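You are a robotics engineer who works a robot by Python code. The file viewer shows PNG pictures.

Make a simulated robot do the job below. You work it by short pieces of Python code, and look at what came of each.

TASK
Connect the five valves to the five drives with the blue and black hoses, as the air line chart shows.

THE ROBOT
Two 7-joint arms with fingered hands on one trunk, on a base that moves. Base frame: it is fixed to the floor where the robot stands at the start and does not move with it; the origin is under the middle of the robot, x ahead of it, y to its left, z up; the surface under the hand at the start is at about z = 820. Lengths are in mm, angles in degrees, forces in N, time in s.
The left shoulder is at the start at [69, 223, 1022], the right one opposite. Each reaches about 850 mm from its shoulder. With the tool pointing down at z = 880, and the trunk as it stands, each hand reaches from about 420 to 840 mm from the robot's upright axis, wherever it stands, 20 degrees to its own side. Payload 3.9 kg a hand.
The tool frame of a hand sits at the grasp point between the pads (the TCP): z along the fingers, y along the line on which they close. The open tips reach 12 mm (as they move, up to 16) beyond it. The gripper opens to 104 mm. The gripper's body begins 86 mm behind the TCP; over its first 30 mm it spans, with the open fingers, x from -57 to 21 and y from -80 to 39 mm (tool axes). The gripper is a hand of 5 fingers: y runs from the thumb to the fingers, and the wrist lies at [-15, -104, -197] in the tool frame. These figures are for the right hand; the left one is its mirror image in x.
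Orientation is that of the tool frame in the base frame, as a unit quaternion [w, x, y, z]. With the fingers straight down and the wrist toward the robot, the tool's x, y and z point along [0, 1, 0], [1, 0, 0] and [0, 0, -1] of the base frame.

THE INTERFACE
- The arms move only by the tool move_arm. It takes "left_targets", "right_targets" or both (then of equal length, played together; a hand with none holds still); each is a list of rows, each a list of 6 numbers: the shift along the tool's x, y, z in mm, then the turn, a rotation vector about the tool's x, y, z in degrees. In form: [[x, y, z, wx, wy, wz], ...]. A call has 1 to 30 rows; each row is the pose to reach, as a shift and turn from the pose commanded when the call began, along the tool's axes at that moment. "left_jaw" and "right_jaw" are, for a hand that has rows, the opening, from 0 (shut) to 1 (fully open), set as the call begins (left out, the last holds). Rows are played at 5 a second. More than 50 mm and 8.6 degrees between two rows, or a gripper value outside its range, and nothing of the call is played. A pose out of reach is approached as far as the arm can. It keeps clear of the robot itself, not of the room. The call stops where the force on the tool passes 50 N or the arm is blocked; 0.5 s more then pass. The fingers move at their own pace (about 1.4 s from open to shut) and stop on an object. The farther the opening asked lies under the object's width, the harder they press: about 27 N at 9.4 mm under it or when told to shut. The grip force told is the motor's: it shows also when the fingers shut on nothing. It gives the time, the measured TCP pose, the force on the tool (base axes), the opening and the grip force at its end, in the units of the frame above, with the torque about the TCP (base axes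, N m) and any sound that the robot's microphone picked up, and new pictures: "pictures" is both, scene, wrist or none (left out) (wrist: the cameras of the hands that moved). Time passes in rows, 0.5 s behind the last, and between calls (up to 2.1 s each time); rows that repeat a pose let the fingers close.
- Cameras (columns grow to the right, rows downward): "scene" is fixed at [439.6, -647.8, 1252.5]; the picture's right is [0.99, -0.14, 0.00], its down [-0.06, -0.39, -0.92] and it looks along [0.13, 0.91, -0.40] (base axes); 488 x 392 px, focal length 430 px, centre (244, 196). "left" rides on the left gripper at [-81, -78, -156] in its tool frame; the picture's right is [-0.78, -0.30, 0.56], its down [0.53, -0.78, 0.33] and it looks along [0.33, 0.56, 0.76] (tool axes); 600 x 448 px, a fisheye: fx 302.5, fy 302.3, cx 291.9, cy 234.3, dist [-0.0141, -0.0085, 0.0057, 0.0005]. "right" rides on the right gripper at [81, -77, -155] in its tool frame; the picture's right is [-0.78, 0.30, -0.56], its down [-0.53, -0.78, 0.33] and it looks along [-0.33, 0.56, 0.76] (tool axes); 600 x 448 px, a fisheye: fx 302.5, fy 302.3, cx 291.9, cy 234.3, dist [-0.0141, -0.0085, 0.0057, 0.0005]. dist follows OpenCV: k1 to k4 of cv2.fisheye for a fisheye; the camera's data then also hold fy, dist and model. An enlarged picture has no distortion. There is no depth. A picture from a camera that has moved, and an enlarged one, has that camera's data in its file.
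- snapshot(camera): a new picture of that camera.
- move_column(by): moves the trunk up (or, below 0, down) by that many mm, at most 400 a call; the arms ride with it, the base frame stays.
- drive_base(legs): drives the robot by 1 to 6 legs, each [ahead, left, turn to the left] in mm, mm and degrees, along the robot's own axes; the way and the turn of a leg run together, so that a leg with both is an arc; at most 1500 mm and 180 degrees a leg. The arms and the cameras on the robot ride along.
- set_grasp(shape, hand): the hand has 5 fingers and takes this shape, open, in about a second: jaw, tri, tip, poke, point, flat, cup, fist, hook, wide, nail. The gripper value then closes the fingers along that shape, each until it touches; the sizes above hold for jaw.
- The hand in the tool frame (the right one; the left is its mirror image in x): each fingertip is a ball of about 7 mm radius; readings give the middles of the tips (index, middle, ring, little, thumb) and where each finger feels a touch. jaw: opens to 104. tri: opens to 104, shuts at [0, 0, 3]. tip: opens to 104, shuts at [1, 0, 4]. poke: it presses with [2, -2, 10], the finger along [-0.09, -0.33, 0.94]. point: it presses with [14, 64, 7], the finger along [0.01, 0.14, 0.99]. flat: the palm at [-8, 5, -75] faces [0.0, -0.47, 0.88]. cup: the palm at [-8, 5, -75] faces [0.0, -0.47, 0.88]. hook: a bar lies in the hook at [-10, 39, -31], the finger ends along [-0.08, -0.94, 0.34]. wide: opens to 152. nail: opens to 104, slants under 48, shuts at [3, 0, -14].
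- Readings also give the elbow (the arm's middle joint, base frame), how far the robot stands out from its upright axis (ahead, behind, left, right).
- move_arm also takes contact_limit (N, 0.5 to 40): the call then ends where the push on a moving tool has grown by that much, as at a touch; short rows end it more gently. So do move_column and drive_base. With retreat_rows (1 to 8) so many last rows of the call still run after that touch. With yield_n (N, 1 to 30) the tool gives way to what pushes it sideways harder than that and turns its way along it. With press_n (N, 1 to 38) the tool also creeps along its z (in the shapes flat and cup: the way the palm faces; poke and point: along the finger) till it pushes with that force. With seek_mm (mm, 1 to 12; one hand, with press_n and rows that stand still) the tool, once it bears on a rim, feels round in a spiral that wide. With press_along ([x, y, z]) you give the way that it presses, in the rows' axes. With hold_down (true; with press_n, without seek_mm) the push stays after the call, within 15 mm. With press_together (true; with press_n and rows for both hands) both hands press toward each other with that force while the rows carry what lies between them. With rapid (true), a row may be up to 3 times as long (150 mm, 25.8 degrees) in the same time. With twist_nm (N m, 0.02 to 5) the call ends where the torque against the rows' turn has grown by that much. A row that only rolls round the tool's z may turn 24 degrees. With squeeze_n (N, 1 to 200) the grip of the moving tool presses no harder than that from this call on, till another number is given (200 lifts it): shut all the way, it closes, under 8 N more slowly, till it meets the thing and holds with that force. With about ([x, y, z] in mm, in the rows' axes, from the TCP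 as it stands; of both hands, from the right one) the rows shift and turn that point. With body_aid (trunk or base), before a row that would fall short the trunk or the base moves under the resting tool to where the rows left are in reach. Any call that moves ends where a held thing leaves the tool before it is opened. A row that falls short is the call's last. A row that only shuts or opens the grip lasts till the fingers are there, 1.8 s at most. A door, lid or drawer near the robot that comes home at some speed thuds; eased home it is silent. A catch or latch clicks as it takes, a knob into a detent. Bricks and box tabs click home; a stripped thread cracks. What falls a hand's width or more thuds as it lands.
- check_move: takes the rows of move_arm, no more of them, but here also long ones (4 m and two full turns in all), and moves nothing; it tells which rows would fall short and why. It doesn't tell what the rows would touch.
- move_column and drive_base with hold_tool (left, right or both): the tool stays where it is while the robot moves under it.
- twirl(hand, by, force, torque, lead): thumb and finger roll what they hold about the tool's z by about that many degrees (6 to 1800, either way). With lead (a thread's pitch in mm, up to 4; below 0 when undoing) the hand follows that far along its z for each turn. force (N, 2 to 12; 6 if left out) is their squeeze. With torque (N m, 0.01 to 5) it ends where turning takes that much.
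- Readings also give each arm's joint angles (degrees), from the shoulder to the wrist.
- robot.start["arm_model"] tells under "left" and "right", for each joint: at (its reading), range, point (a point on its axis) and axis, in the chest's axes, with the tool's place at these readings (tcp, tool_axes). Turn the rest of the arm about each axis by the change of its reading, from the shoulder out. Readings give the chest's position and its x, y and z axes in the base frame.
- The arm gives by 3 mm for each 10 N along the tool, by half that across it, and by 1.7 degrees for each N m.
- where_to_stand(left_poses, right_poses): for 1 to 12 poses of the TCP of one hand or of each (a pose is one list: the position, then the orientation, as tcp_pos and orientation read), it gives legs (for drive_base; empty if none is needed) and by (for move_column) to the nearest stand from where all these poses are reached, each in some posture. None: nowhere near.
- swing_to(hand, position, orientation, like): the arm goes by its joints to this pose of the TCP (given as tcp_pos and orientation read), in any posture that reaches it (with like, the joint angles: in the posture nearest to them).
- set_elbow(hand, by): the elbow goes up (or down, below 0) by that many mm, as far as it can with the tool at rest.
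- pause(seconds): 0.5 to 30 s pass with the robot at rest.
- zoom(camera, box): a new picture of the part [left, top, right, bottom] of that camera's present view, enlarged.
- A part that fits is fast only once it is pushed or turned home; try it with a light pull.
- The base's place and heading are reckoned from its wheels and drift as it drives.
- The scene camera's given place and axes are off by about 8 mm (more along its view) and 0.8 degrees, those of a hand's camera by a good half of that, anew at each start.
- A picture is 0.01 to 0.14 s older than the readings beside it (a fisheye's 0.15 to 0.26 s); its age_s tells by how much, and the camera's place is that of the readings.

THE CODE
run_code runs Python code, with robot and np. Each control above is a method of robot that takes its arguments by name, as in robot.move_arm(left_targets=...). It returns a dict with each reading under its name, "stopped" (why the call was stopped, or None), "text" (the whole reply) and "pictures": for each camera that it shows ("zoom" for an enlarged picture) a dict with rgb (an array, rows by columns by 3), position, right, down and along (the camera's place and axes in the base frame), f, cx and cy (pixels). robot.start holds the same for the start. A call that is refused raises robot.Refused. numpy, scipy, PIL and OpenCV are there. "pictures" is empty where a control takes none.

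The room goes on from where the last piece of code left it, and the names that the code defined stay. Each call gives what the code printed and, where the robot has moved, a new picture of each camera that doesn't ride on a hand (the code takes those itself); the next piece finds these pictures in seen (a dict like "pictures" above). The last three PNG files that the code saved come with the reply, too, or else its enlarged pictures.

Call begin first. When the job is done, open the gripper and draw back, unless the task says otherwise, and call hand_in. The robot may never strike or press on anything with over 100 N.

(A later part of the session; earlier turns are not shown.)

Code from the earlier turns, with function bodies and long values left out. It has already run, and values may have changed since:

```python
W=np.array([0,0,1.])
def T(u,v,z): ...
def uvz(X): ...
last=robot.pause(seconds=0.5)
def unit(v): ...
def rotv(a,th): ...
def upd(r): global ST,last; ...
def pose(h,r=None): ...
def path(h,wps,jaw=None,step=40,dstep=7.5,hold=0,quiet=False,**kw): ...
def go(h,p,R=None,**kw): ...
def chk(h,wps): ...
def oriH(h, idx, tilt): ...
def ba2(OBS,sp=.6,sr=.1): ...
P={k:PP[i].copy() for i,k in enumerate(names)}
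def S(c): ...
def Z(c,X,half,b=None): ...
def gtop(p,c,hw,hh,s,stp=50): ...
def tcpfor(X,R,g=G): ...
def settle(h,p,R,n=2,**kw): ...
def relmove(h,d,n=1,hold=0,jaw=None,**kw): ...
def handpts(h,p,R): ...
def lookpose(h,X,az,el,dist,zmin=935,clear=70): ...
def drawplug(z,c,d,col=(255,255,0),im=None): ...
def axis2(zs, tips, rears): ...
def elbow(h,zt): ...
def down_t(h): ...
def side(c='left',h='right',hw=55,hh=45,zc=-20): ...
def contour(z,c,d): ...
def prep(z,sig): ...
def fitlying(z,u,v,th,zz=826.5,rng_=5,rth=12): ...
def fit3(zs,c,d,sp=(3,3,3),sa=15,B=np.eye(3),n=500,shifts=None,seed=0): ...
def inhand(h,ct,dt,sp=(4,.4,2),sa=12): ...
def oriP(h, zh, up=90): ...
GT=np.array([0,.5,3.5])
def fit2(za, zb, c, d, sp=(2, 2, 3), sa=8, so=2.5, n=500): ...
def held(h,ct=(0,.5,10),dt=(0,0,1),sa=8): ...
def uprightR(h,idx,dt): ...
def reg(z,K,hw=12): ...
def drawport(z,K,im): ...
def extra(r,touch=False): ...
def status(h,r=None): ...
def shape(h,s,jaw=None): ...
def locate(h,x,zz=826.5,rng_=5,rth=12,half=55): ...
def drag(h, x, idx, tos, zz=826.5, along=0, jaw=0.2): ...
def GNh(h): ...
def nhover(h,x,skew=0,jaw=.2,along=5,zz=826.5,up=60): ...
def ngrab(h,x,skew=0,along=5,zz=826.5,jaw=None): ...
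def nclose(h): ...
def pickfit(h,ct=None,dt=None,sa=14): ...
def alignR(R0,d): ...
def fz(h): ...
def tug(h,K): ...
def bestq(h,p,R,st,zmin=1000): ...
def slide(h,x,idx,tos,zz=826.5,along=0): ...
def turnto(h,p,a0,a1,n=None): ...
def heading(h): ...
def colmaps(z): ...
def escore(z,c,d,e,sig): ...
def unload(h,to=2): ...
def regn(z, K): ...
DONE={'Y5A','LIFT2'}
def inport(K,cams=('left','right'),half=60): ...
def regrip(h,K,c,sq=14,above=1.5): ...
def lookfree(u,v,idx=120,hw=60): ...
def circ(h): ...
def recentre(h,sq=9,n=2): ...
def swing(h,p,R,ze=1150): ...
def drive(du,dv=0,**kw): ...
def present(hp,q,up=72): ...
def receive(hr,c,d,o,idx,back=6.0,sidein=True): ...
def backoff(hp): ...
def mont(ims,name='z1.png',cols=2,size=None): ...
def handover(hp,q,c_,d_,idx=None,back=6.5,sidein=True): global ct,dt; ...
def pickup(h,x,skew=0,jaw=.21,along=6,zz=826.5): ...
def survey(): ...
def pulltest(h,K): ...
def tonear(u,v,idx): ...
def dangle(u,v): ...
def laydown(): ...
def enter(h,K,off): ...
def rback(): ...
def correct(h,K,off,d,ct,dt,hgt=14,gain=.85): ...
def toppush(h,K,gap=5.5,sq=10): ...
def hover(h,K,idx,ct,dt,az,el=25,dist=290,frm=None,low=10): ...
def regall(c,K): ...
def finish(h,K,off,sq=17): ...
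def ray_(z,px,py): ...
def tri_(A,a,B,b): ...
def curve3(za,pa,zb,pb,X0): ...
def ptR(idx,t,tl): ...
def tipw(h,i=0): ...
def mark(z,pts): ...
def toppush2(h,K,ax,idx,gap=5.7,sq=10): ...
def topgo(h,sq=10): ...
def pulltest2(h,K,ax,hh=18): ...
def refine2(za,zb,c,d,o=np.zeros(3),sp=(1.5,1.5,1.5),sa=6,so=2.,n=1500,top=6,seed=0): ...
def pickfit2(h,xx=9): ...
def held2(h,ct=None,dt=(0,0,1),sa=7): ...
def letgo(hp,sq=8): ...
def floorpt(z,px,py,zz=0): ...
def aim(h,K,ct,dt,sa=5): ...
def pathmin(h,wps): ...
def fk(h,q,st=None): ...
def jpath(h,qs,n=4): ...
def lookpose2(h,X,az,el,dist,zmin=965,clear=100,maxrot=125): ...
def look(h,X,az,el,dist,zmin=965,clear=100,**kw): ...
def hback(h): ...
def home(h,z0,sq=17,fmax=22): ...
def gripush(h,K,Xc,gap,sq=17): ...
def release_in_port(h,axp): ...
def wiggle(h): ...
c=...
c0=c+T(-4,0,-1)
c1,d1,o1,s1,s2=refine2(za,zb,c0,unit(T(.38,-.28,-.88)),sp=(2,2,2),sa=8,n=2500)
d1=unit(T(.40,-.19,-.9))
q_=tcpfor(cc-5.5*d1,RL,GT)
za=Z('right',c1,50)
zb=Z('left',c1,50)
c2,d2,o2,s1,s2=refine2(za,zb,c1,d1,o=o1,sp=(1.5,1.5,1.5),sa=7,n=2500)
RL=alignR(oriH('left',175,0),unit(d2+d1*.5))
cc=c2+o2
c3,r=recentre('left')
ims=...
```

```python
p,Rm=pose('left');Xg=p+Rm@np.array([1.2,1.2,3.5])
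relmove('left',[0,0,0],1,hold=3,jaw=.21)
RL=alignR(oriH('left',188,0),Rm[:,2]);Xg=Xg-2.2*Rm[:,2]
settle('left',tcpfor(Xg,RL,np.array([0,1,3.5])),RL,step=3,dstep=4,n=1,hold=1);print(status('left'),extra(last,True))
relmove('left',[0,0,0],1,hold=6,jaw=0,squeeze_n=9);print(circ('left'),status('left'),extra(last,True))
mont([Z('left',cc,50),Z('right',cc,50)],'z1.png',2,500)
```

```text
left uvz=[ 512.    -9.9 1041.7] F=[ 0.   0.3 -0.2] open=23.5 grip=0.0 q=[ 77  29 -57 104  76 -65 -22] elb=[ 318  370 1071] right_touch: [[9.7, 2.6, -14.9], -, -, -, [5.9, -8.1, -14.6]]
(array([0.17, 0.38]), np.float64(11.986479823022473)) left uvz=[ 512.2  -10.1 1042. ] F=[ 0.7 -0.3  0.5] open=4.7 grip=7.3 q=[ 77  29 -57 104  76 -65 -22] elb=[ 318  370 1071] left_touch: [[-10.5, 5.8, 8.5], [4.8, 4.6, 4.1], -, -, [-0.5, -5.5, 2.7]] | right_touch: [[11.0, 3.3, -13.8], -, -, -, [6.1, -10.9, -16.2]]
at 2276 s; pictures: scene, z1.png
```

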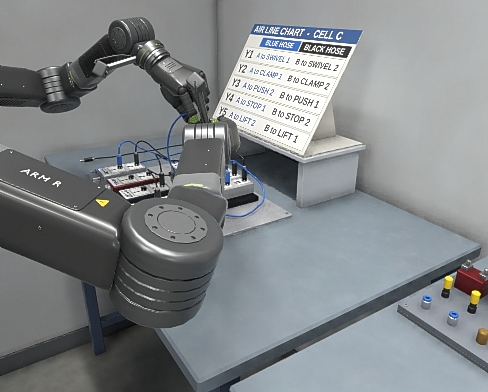

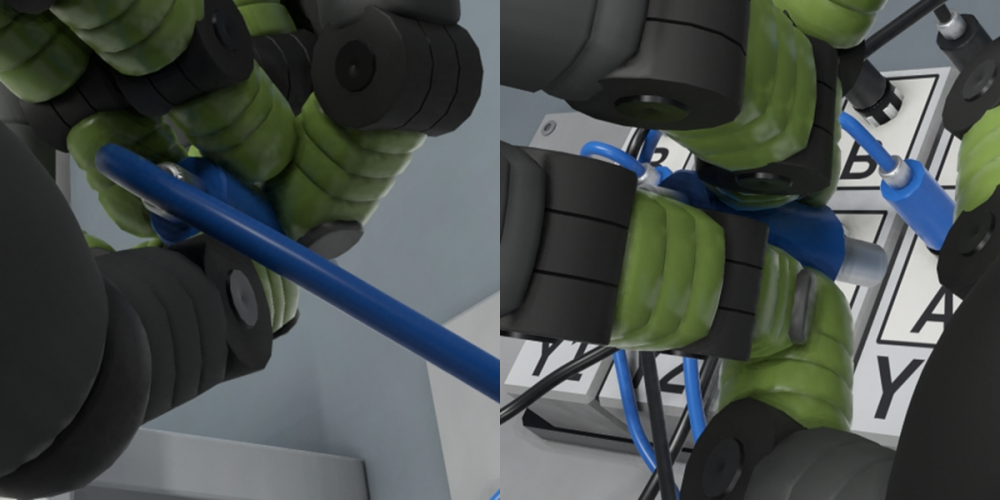

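```python
ct,dt,ims=letgo('right')
mont(ims,'z1.png',2,550)
```

```text
left uvz=[ 512.   -10.2 1041.8] F=[-0.1 -0.1 -0.1] open=4.3 grip=5.9 q=[ 78  29 -57 104  76 -65 -21] elb=[ 319  369 1068] left_touch: [[-3.9, 3.7, 4.6], [5.3, 4.9, 3.9], -, -, [1.2, -6.2, 3.4]] circ [1.  0.7] 11.1
held c [ 2.13 -0.85  9.87] d [ 0.04 -0.08  1.  ] tip [ 3.23 -2.79 34.27] off [-0.87 -0.24 -0.81] scores 0.35 0.33
at 2281 s; pictures: scene, z1.png
```

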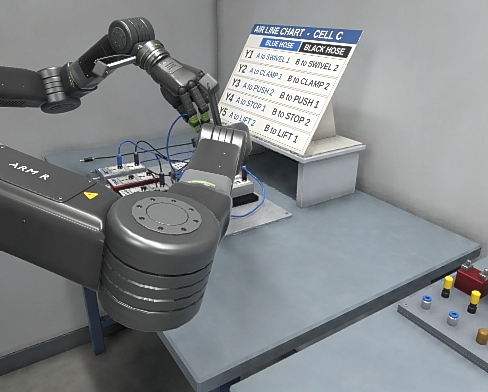

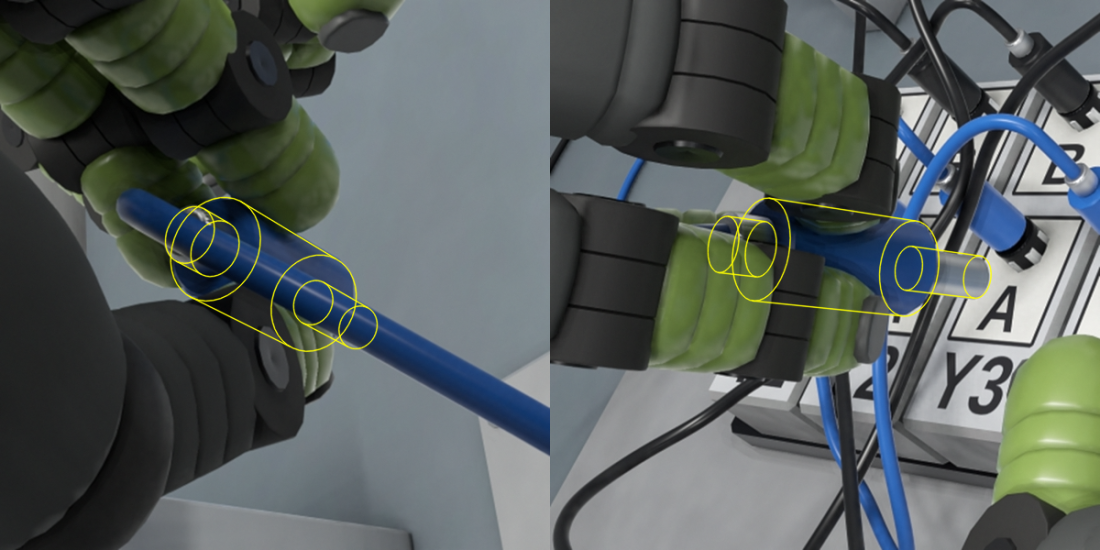

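```python
backoff('right');K='STOP1'
ct=np.array([1.2,.2,10.]);dt=unit(np.array([.03,-.05,1]))
off,d,ct2,dt2,ims=hover('left',K,180,ct,dt,250,el=27,dist=300,frm=T(-12,6,0),low=7)
mont(ims+[S('right'),S('left')],'z1.png',2,500)
```

```text
right uvz=[ 475.  -188.3 1039.9] F=[ 0.4  0.  -0.1] open=27.0 grip=0.1 q=[ 87  61 -66 116  81 -71  46] elb=[ 210 -501 1133]
left uvz=[436.5 139.8 918.9] F=[ 0.1 -0.   0.5] open=3.5 grip=5.8 q=[ 63  48 -54 103 100 -77 -42] elb=[ 239  456 1033] [1.1 0.3]
right uvz=[517.3 -43.  983.6] F=[-0.3  1.  -0.3] open=27.0 grip=0.1 q=[ 62  51 -68 118  30 -18  24] elb=[ 224 -466 1030]
aim tip off [ 0.69  5.89 12.84] own [ 0.65  5.94 12.84] tilt [-1.04  0.95] port [-0.   -0.21] [0.58 1.23] sc 0.55 0.95 0.30 0.45
at 2295 s; pictures: scene, z1.png
```

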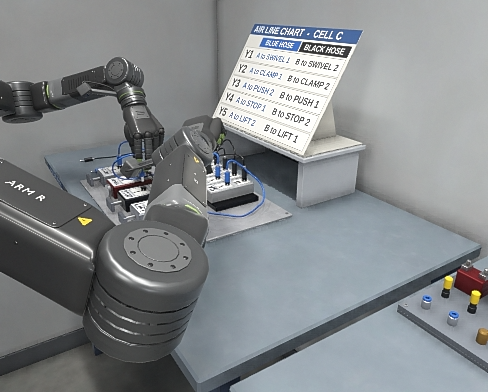

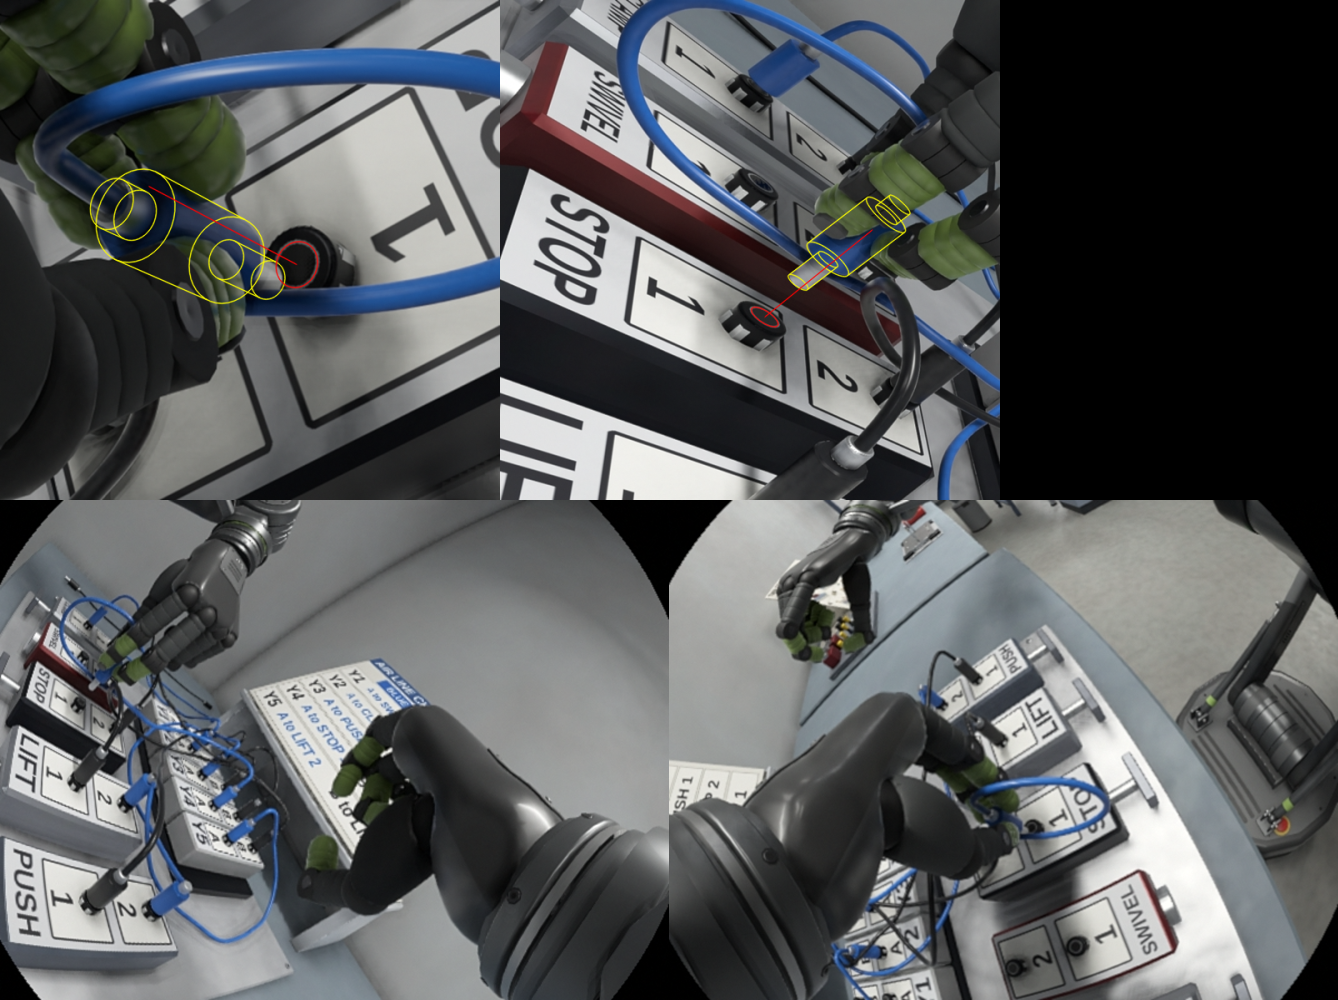

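```python
off,d,ct2,dt2,ims=correct('left',K,off,d,ct2,dt2,hgt=9,gain=.6)
X=P[K]+[0,0,10];za=Z('left',X,45);zb=Z('right',X,45)
mont(ims+[za,zb],'z1.png',2,600)
```

```text
aim tip off [-0.64 -1.53  9.72] own [-1.68 -0.39  9.72] tilt [-0.7  2.8] port None [0.68 1.46] sc 0.35 0.94 0.34 0.45
at 2296 s; pictures: scene, z1.png
```

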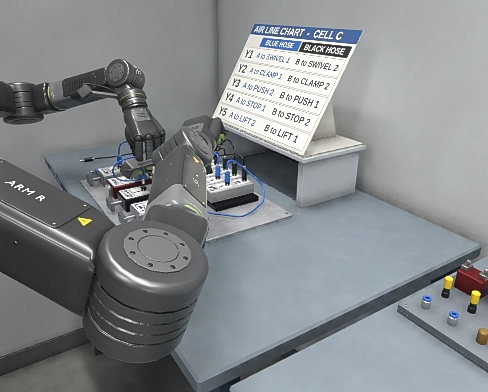

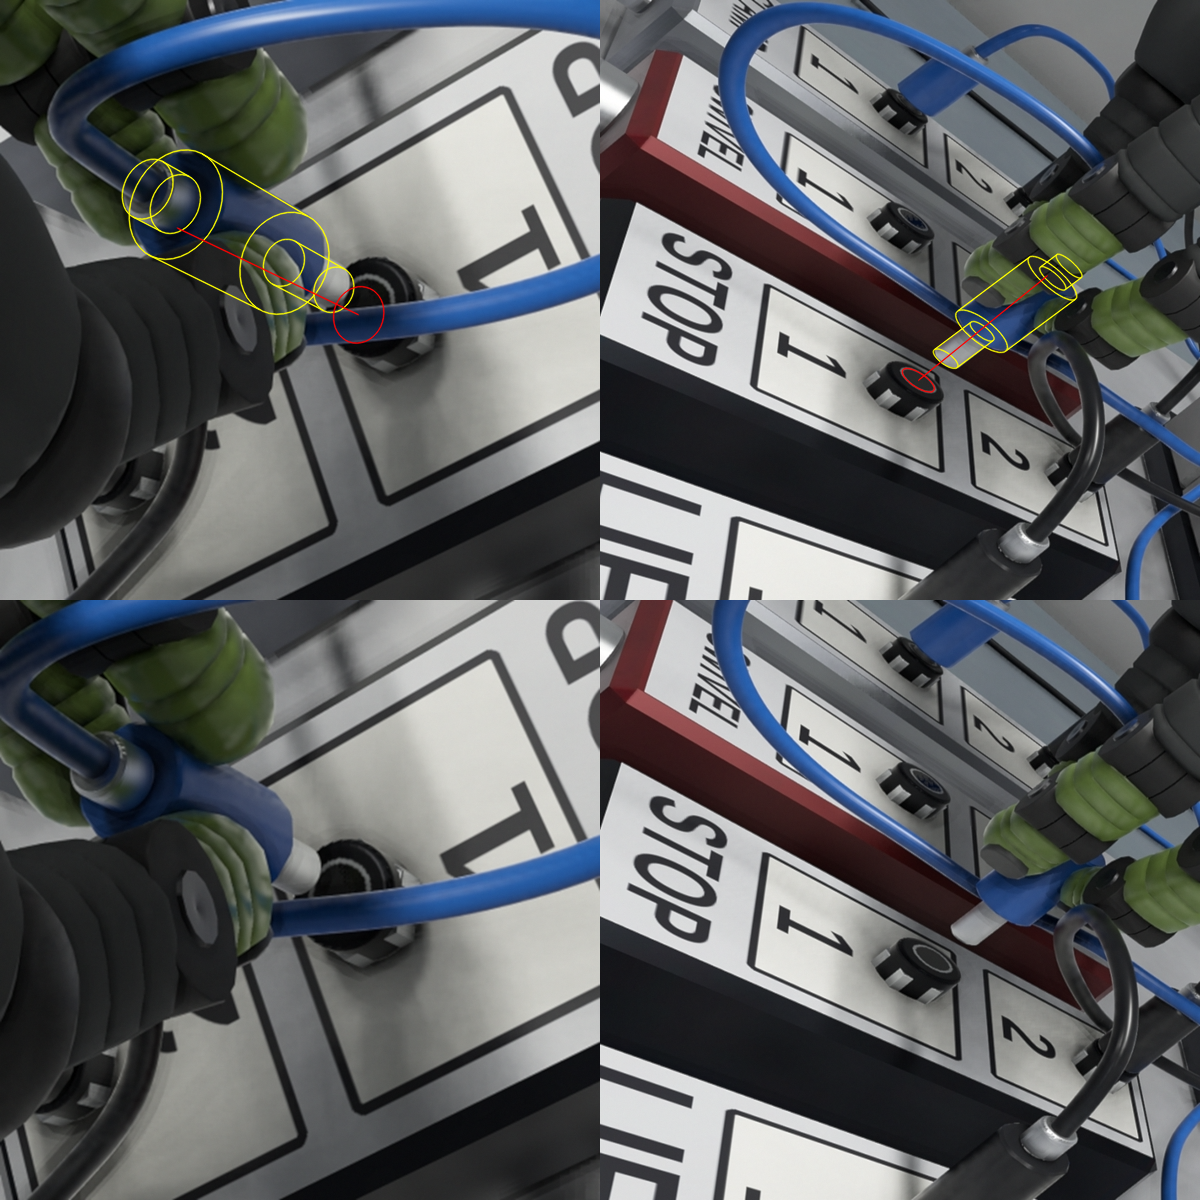

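```python
ra=ray_(za,355,295);rb=ray_(zb,332,358);A_,B_=tri_(za['position'],ra,zb['position'],rb);print('mouth',uvz(A_-P[K]),uvz(B_-P[K]))
zb2=dict(zb);zb2['position']=np.array(zb['position'])+(A_-B_)
print(curve3(za,[(600,255),(500,283),(400,303),(330,313),(275,320)],zb2,[(130,80),(175,150),(250,210),(330,260),(380,290),(460,330),(600,412)],A_))
At,Bt=tri_(za['position'],ray_(za,297,272),zb2['position'],ray_(zb2,362,333));print('tip',uvz(At-A_),uvz(Bt-A_))
```

```text
mouth [-3.17  0.46 -0.57] [ 0.04 -0.04  0.82]
[[-32.7  16.1  15.9   0. ]
 [-21.5  13.5  15.6   0.1]
 [-10.6  10.6  16.6   0. ]
 [ -2.9   8.2  17.8   0. ]
 [  3.    6.4  19.2   0. ]]
tip [ 1.7  -1.11 11.09] [-0.43 -0.79 10.1 ]
at 2296 s; pictures: none, as the robot has not moved
```

```python
p,Rm=pose('left');tip=ct2+24.5*dt2;tw=p+Rm@tip
Rn=rotv(W,np.radians(-30))@Rm
print(bestq('left',tw-Rn@tip,Rn,ST)[0],chk('left',[(tw-Rn@tip,Rn)])[:80])
go('left',tw+[0,0,3]-Rn@tip,Rn,dstep=4,step=4,contact_limit=3,hold=2);print(status('left'))
off,d,ct2,dt2,ims=aim('left',K,ct2,dt2,sa=4)
X=P[K]+[0,0,10];za=Z('left',X,45);zb=Z('right',X,45)
mont(ims+[za,zb],'z1.png',2,600)
```

```text
36.01995476642958 every row is in reach
left fingertips at the last pose, as now bent (base frame)
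left uvz=[436.  132.4 919.2] F=[-0.2  0.5  0. ] open=5.9 grip=5.8 q=[ 68  38 -57  89 108 -95 -69] elb=[ 284  412 1038]
aim tip off [-0.13 -0.38 13.08] own [-0.25  0.05 13.08] tilt [-1.19  4.02] port [ 0.28 -0.44] [0.57 1.5 ] sc 0.51 0.92 0.31 0.41
at 2299 s; pictures: scene, z1.png
```

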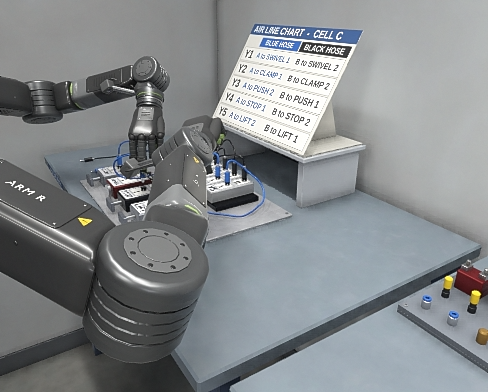

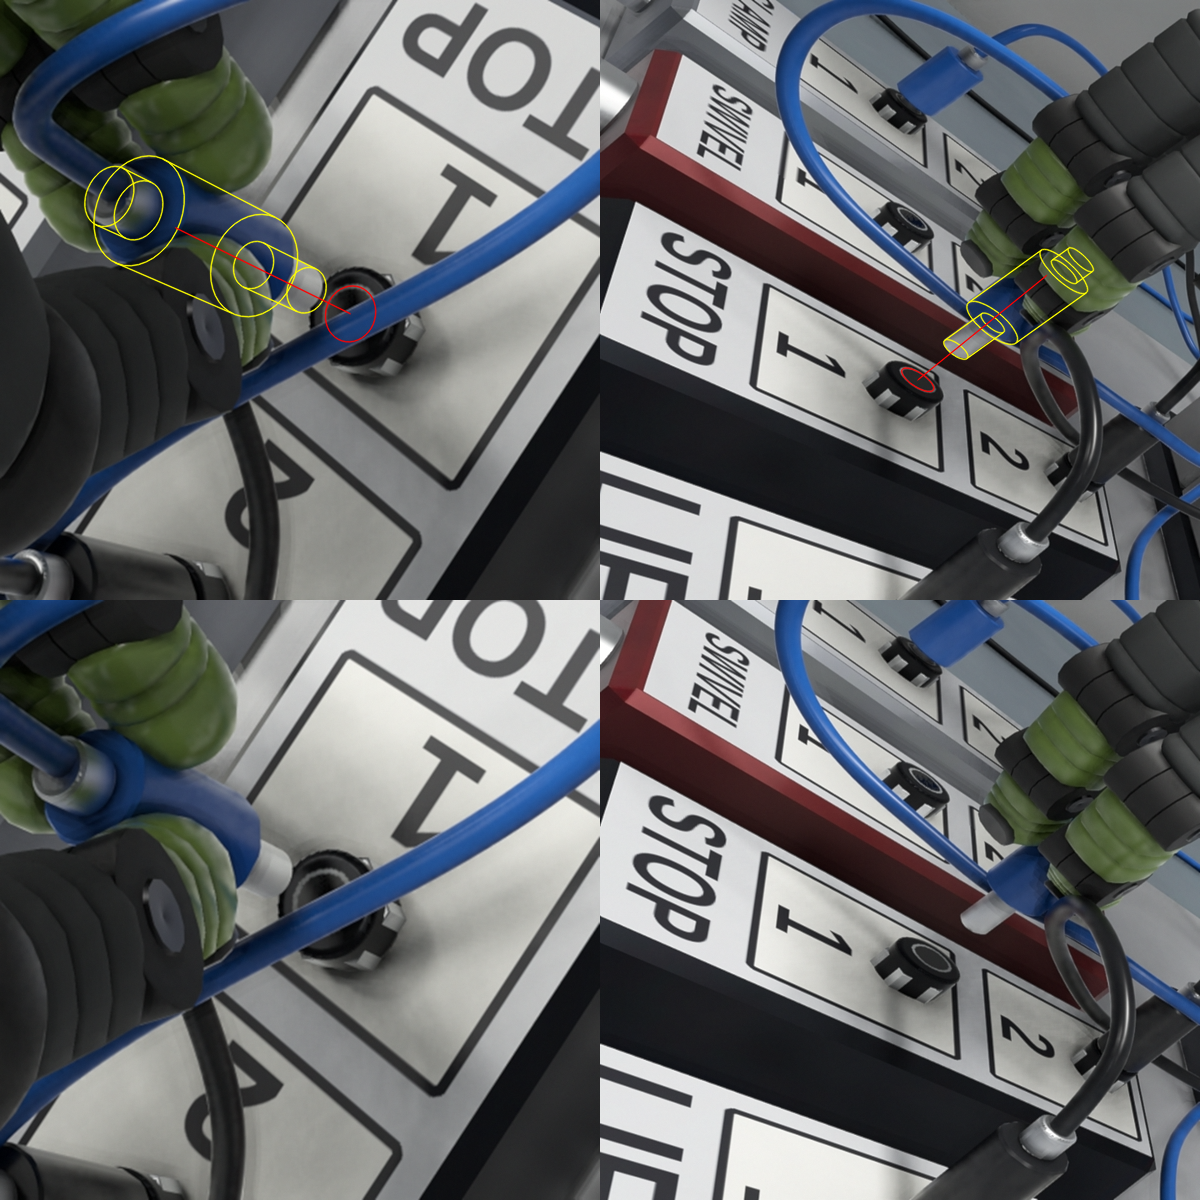

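```python
z0,dep=enter('left',K,off);print(status('left'))
X=P[K]+[0,0,8]
mont([Z('left',X,32),Z('right',X,32)],'z1.png',2,600)
```

```text
enter 1.2:0.1 3.0:1.0 4.1:3.6 8.0:5.4 7.3:7.0 [0.9 1.  7. ] [1.1 1.4]
left uvz=[436.  132.8 898.8] F=[0.9 1.  7. ] open=2.6 grip=11.3 q=[ 66  38 -58  89 107 -94 -71] elb=[ 279  408 1027]
at 2305 s; pictures: scene, z1.png
```

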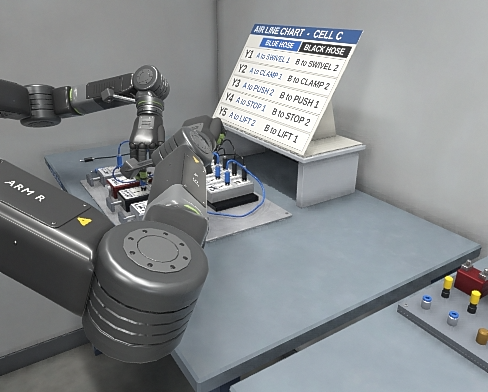

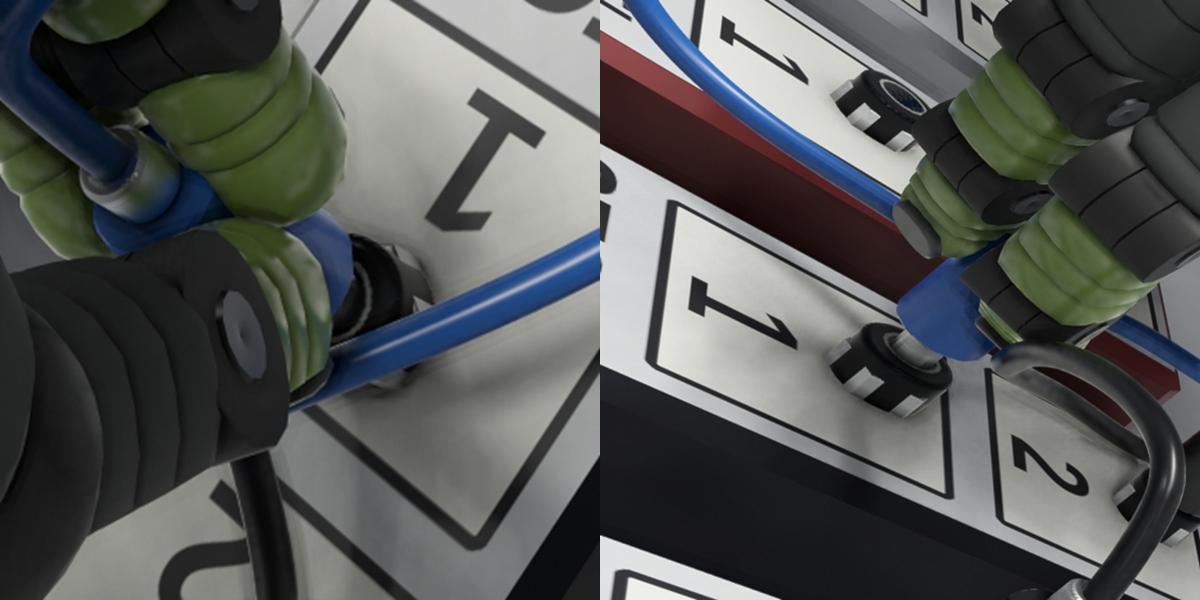

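```python
def topring(h,K,gap=5.7):
    cc,r=circ(h);p,Rm=pose(h);axp=p+Rm@[cc[0],cc[1]*.6,3]
    unload(h,1);relmove(h,T(0,0,.5),1,hold=4,jaw=.16)
    Rn=oriH(h,heading(h),0);q=tcpfor(np.r_[axp[:2],P[K][2]+gap+24+8.],Rn,np.array([0,-1.2,3.5]))
    for i in range(3):
        settle(h,q,Rn,step=4,n=2,hold=1)
        relmove(h,[0,0,0],1,hold=5,jaw=0,squeeze_n=4);cc,r=circ(h);f=np.array(last[h+'_fingertips']);print(status(h)[:60],extra(last,True),f[[0,1,4]].tolist(),cc.round(1),round(r,1))
        if r>9.5 and abs(cc[0])<2 and cc[1]<1.2 and cc[1]>-3.5: break
        if i==2: return None
        relmove(h,T(0,0,.5),1,hold=3,jaw=.16);q=pose(h)[0]+Rn@[np.clip(cc[0]*.7,-2,2),np.clip(cc[1]+1.2,-3,3),.5]
    p,Rm=pose(h);return p+Rm@[cc[0],cc[1],3]
axp=topring('left',K)
X=P[K]+[0,0,14]
mont([Z(c_,X,40) for c_ in('left','right')],'z1.png',2,600)
```

```text
unloaded [0.74 1.42 0.99] 1.6
left uvz=[435.6 129.7 910.3] F=[0.3 0.1 0.4] open=0.1 grip=3 left_touch: [[-4.4, -1.7, 4.3], [4.3, 1.1, 12.1], -, -, [-1.8, -5.9, 4.8]] [[-9.0, 1.6, 3.7], [7.7, 3.3, 4.1], [0.4, -12.2, 4.5]] [-0.1 -2.5] 9.7
at 2313 s; pictures: scene, z1.png
```

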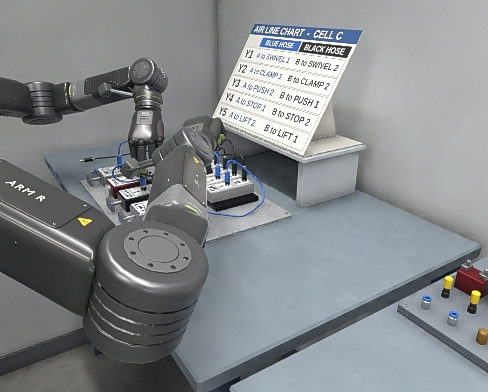

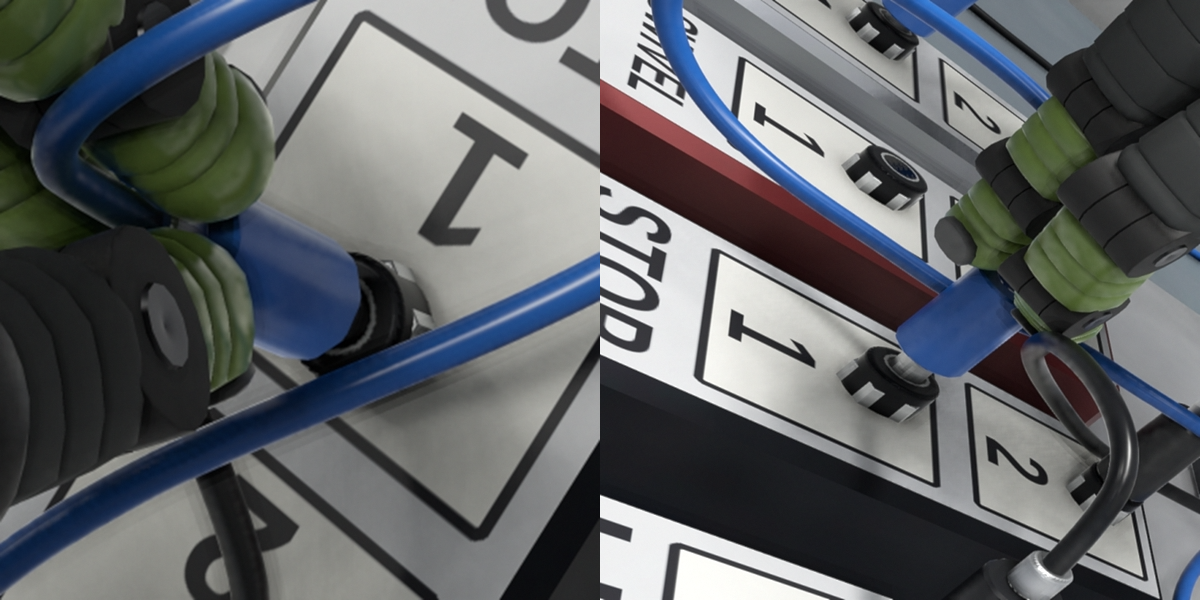

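```python
relmove('left',pose('left')[1]@[0,-1,0],1,hold=1)
ok=topgo('left');print(ok,status('left'),extra(last,True))
if not ok and fz('left')[2]>18: ok=wiggle('left')
ims=[Z(c_,X,40) for c_ in('left','right')]
if ok: ims.append(pulltest2('left',K,axp));DONE.add(K)
mont(ims,'z1.png',3,450)
```

```text
closed [[-9.0, 1.6, 3.7], [9.0, 3.8, 4.8]] [-0.2, -11.0, 4.4] [-0.2 -0.9  0.6]
top -1.5:3.8 -0.5:7.5 -0.8:10.4 -0.7:14.0 -0.5:17.2 -0.5:18.4 -0.4:20.7 0.3:22.1
False left uvz=[436.4 129.6 908.1] F=[-0.2 -0.1 22.1] open=0.1 grip=9.9 q=[ 67  38 -58  92 105 -93 -69] elb=[ 279  411 1032] left_touch: [[-4.9, 1.0, 9.0], [5.2, 2.2, 11.3], -, -, [2.2, -4.2, 5.4]]
left uvz=[437.5 131.1 907.1] F=[ 3.7 -2.7 21.4] open=0.1 grip=11
left uvz=[438.3 128.2 908.1] F=[ 7.2  0.4 24.3] open=0.1 grip=11
left uvz=[438.7 128.1 908.1] F=[ 3.1  2.3 22.7] open=0.1 grip=10
left uvz=[436.5 128.9 907.6] F=[ 1.2  0.3 22.5] open=0.1 grip=11
left uvz=[436.2 129.1 907.5] F=[ 3.2 -1.5 23.8] open=0.1 grip=11
left uvz=[436.  129.  907.2] F=[ 5.3 -0.1 23.8] open=0.1 grip=11
at 2328 s; pictures: scene, z1.png
```

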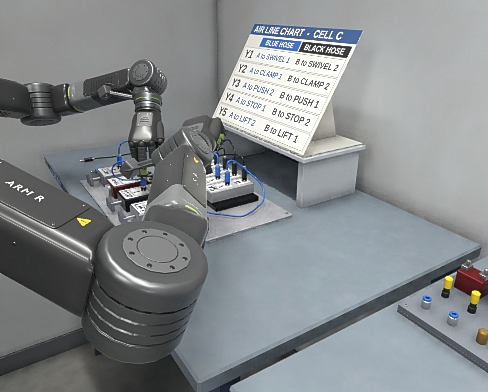

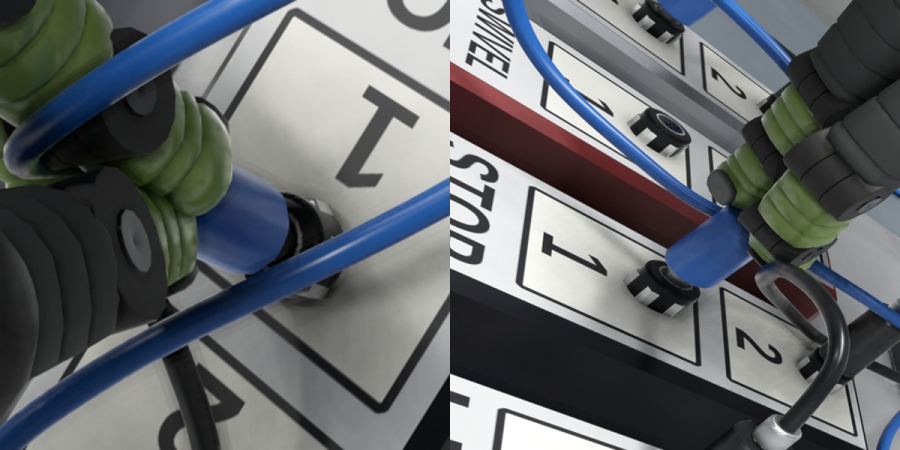

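```python
relmove('left',[0,0,0],1,hold=8,jaw=0,squeeze_n=11)
print(last['text'][:1200])
```

```text
time: 2329.6
left_tcp_pos: [346.1, 296.3, 906.2]
left_orientation: [0.0, 0.999, -0.048, 0.004]
left_force: [2.4, 3.8, 23.7]
left_mean force: [4.44, 2.97, 23.87]
left_ft_torque: [-0.04, -0.09, -0.02]
left_opening: 0.1
left_grip_force: 11.1
left_shape: tri
left_fingertips: [[-8.8, -3.0, 2.2], [8.0, 5.2, 5.0], [26.3, -5.3, -65.2], [37.0, -6.2, -70.1], [-0.2, -8.0, 2.6]]
left_touch: [[-7.0, -0.3, 7.9], [4.1, 1.8, 11.6], -, -, [0.1, -5.2, 5.6]]
left_joint angles: [67.0, 37.6, -57.4, 91.7, 104.3, -92.7, -69.0]
left_elbow: [87.0, 487.4, 1032.2]
right_tcp_pos: [489.0, 173.4, 985.1]
right_orientation: [0.173, 0.049, 0.916, 0.359]
right_force: [0.0, 0.5, 0.1]
right_mean force: [-0.02, 0.06, 0.05]
right_ft_torque: [-0.01, 0.0, 0.0]
right_opening: 27.0
right_grip_force: 0.0
right_shape: nail
right_fingertips: [[2.0, 21.0, -14.4], [-8.9, -4.4, -46.9], [-24.6, -6.4, -54.8], [-36.1, -8.5, -61.6], [2.2, -22.2, -15.1]]
right_joint angles: [61.6, 51.0, -68.2, 117.5, 30.2, -17.5, 24.1]
right_elbow: [395.6, -332.7, 1030.4]
left joints allow a turn about the tool's z of: [120.0, -210.0]
trunk travel left (down, up): [-260.0, 132.0]
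robot x, y, heading: [9.9, 2.6, 24.2]
stands out: [555.0, 389.0, 489.0,
at 2330 s; pictures: scene
```

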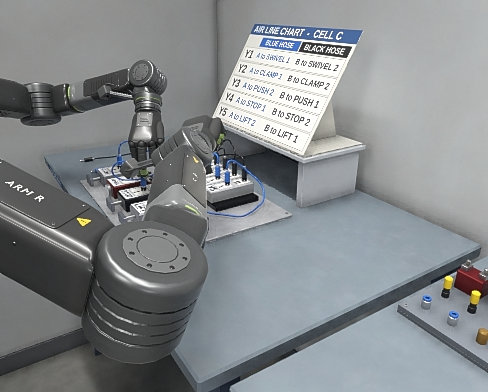

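```python
def portM(h,axp):
    F=np.array(last.get(h+'_mean force',last[h+'_force']));t=np.array(last[h+'_ft_torque']);r=(pose(h)[0]-np.r_[axp[:2],P[K][2]-3])/1000
    return t+np.cross(r,F),F,r[2]
def nullpush(h,axp,ft=24,n=10,sq=11):
    for i in range(n):
        M,F,rz=portM(h,axp);dF=np.array([-M[1]/rz,M[0]/rz]);dl=np.clip(-dF*.35,-1.6,1.6)
        relmove(h,[dl[0],dl[1],float(np.clip((F[2]-ft)*.35,-2,1))],2,hold=3,jaw=0,squeeze_n=sq)
        M,F,rz=portM(h,axp);print('  F',uvz(F).round(1),'M',uvz(M).round(2)[:2],'z %.1f'%pose(h)[0][2])
        if 'snap' in last['text']: return True
        if F[2]>30 or last['stopped']: break
    return False
print(uvz(axp))
ok=nullpush('left',axp,25,8)
ims=[Z(c_,X,40) for c_ in('left','right')]
mont(ims,'z1.png',2,500)
```

```text
[436.68 131.89 907.31]
  F [ 4.1  0.2 24. ] M [-0.2   0.08] z 906.0
  F [ 3.7 -1.7 25.3] M [-0.1   0.05] z 905.9
   >> heard: snap
  F [ 2.7 -3.1 21.1] M [-0.04 -0.  ] z 901.9
at 2333 s; pictures: scene, z1.png
```

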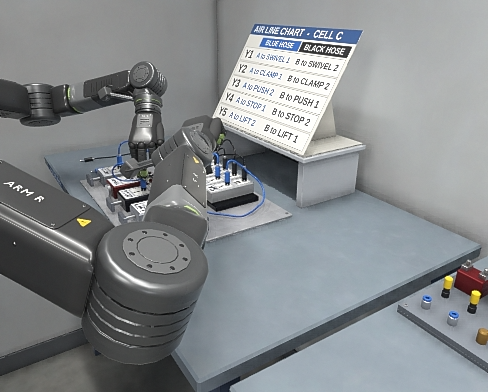

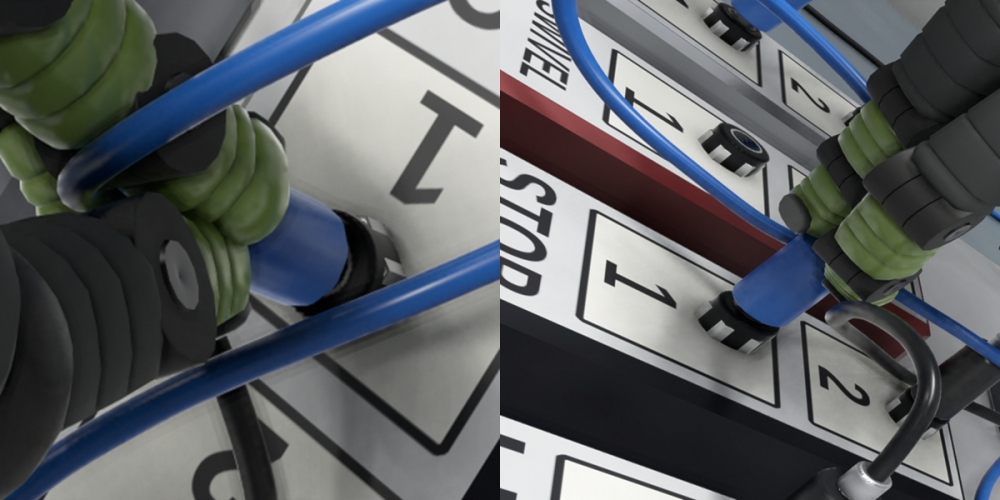

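```python
z=pulltest2('left',K,axp);DONE.add(K)
go('left',T(500,300,1100),oriH('left',205,0))
if hback('right'): im=survey()
mont([z,im],'z1.png',2,650)
```

```text
unloaded [ 2.27 -1.94  1.42] 0.1
left uvz=[437.9 131.9 892.7] F=[-0.3 -0.2  0.1] open=3.1 grip=6.6 q=[ 67  38 -59  91 104 -92 -70] elb=[ 278  411 1028] (array([-0.76, -3.09]), np.float64(11.605481611767143))
pull [-0.5 -0.9 -4.4] rise 0.5 [-2.3 -2.1]
left uvz=[ 437.4  132.5 1004.4] F=[ 0.3 -0.3 -0.4] open=23.3 grip=0.1 q=[  78   37  -55   91  112 -100  -61] elb=[ 300  405 1082]
right uvz=[ 502.  -168.5 1050.1] F=[-0.8 -0.3 -0.1] open=27.0 grip=0.1 q=[ 95  49 -73 113  69 -84  53] elb=[ 263 -457 1162]
at 2358 s; pictures: scene, z1.png
```

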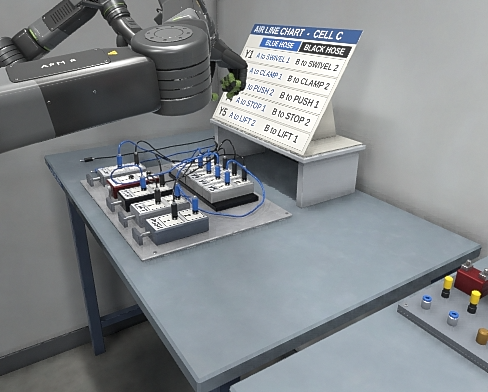

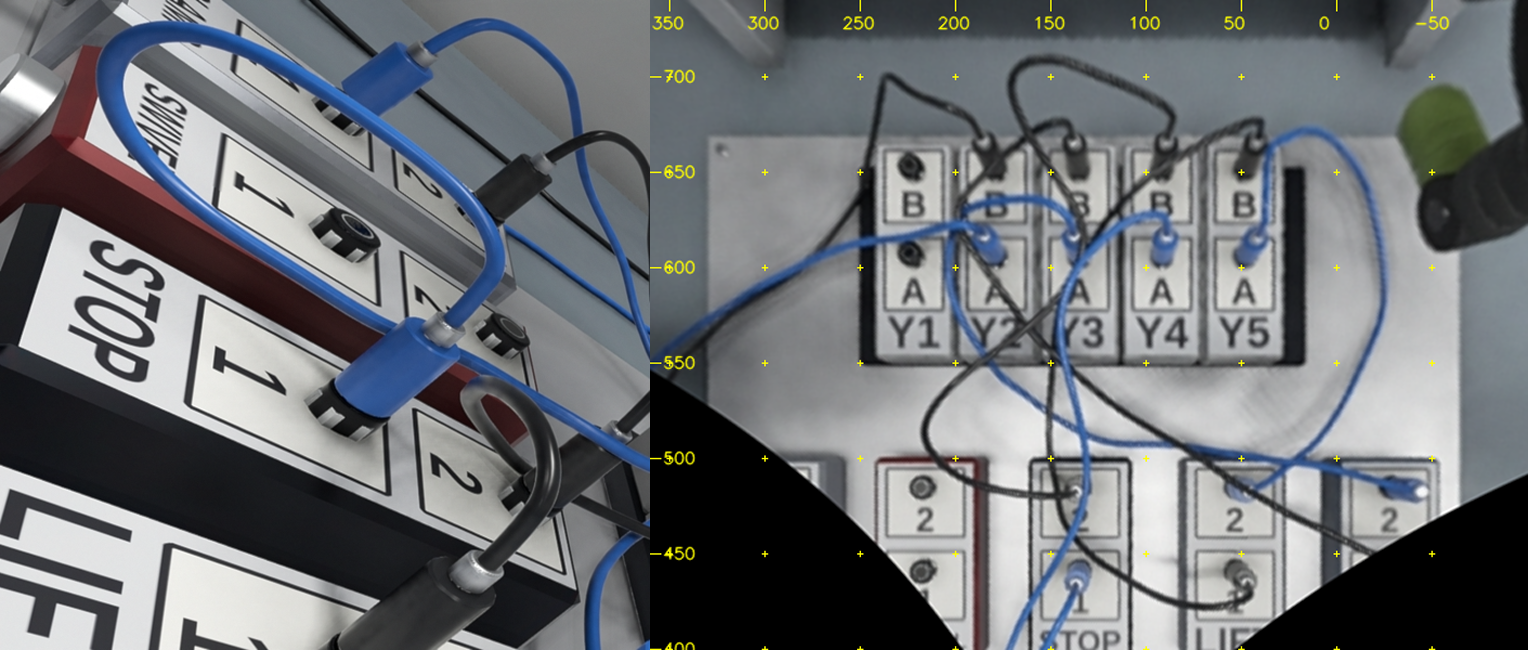

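```python
hback('right')
go('left',T(470,380,1090),oriH('left',160,0));print(status('left'),last['stands out'])
b=S('left')
print(uvz(b['position']),uvz(np.array(b['along'])))
mont([b,gtop(b,T(100,650,0),400,300,.9)],'z1.png',2,650)
```

```text
right uvz=[ 498.6 -171.3 1050.8] F=[-0.1 -0.2 -0.1] open=27.0 grip=0.1 q=[ 96  50 -73 114  69 -85  53] elb=[ 264 -460 1160]
left uvz=[ 467.6  378.6 1093. ] F=[-0.1  1.3  0. ] open=23.3 grip=0.0 q=[ 103   55  -76   62  124 -116  -87] elb=[ 233  481 1179] [565.0, 389.0, 550.0, 530.0]
[ 421.1   483.93 1250.77] [ 0.12 -0.64 -0.76]
at 2362 s; pictures: scene, z1.png
```

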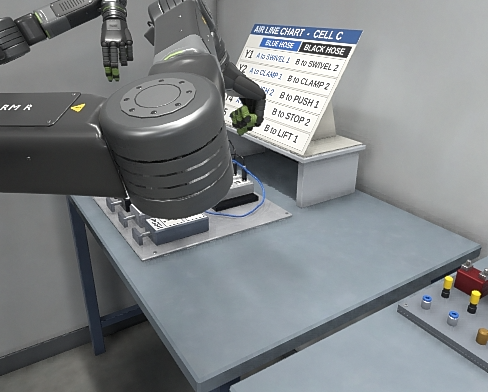

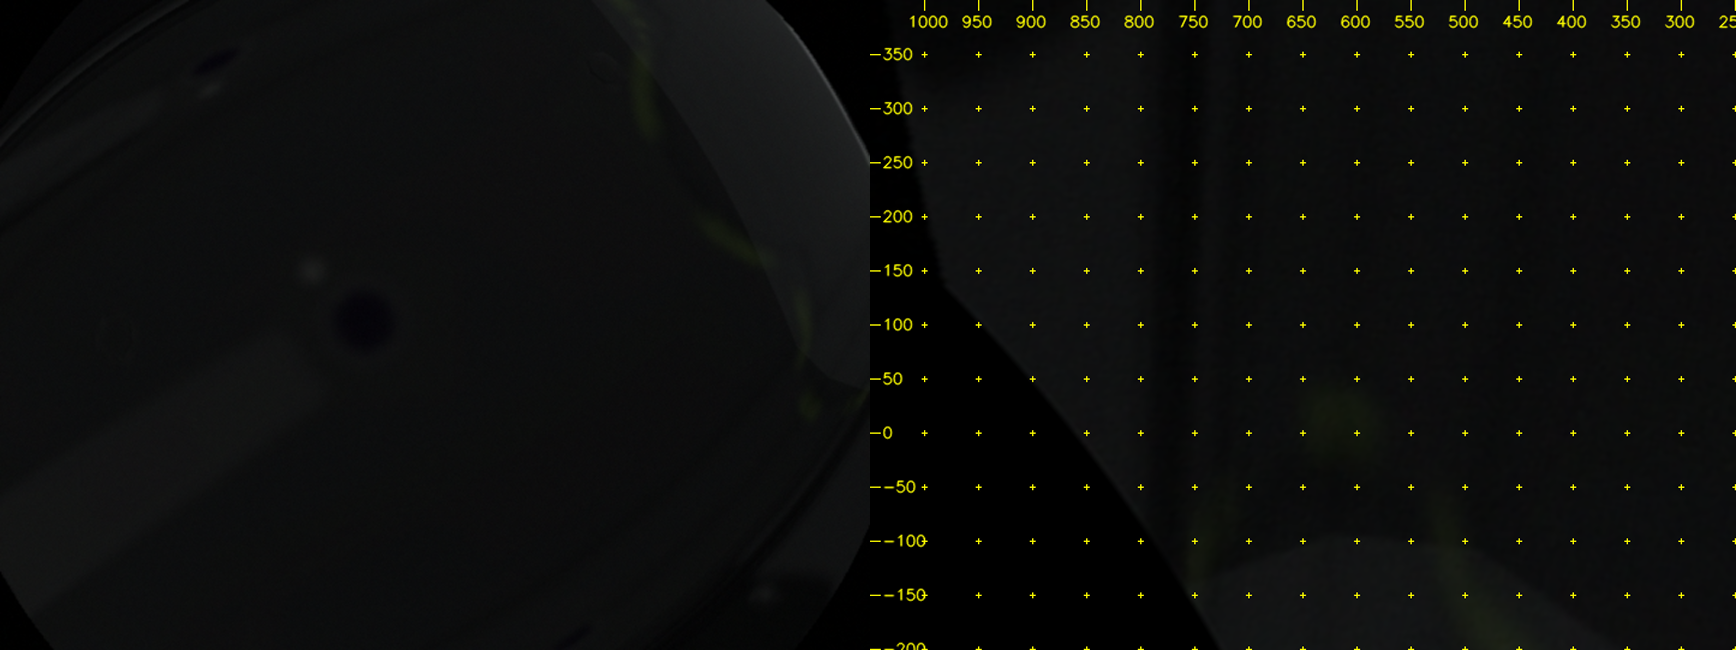

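```python
go('left',T(480,340,1060),oriH('left',205,0));print(status('left'))
go('left',T(450,400,1020),oriH('left',285,0));print(status('left'),last['stands out'])
b=S('left')
print(uvz(b['position']),uvz(np.array(b['along'])))
mont([b,gtop(b,T(100,650,0),400,300,.9)],'z1.png',2,650)
```

```text
left uvz=[ 480.5  339.6 1058.8] F=[-0.1 -0.2 -0.8] open=23.3 grip=0.0 q=[ 99  68 -77  88 117 -81 -43] elb=[ 172  519 1163]
left uvz=[ 451.7  401.1 1020. ] F=[-0.3  0.3  0.3] open=23.3 grip=0.0 q=[100  83 -82 118  69 -78  51] elb=[  96  544 1150] [553.0, 389.0, 614.0, 530.0]
[ 391.4   303.58 1176.47] [ 0.46  0.46 -0.76]
at 2367 s; pictures: scene, z1.png
```

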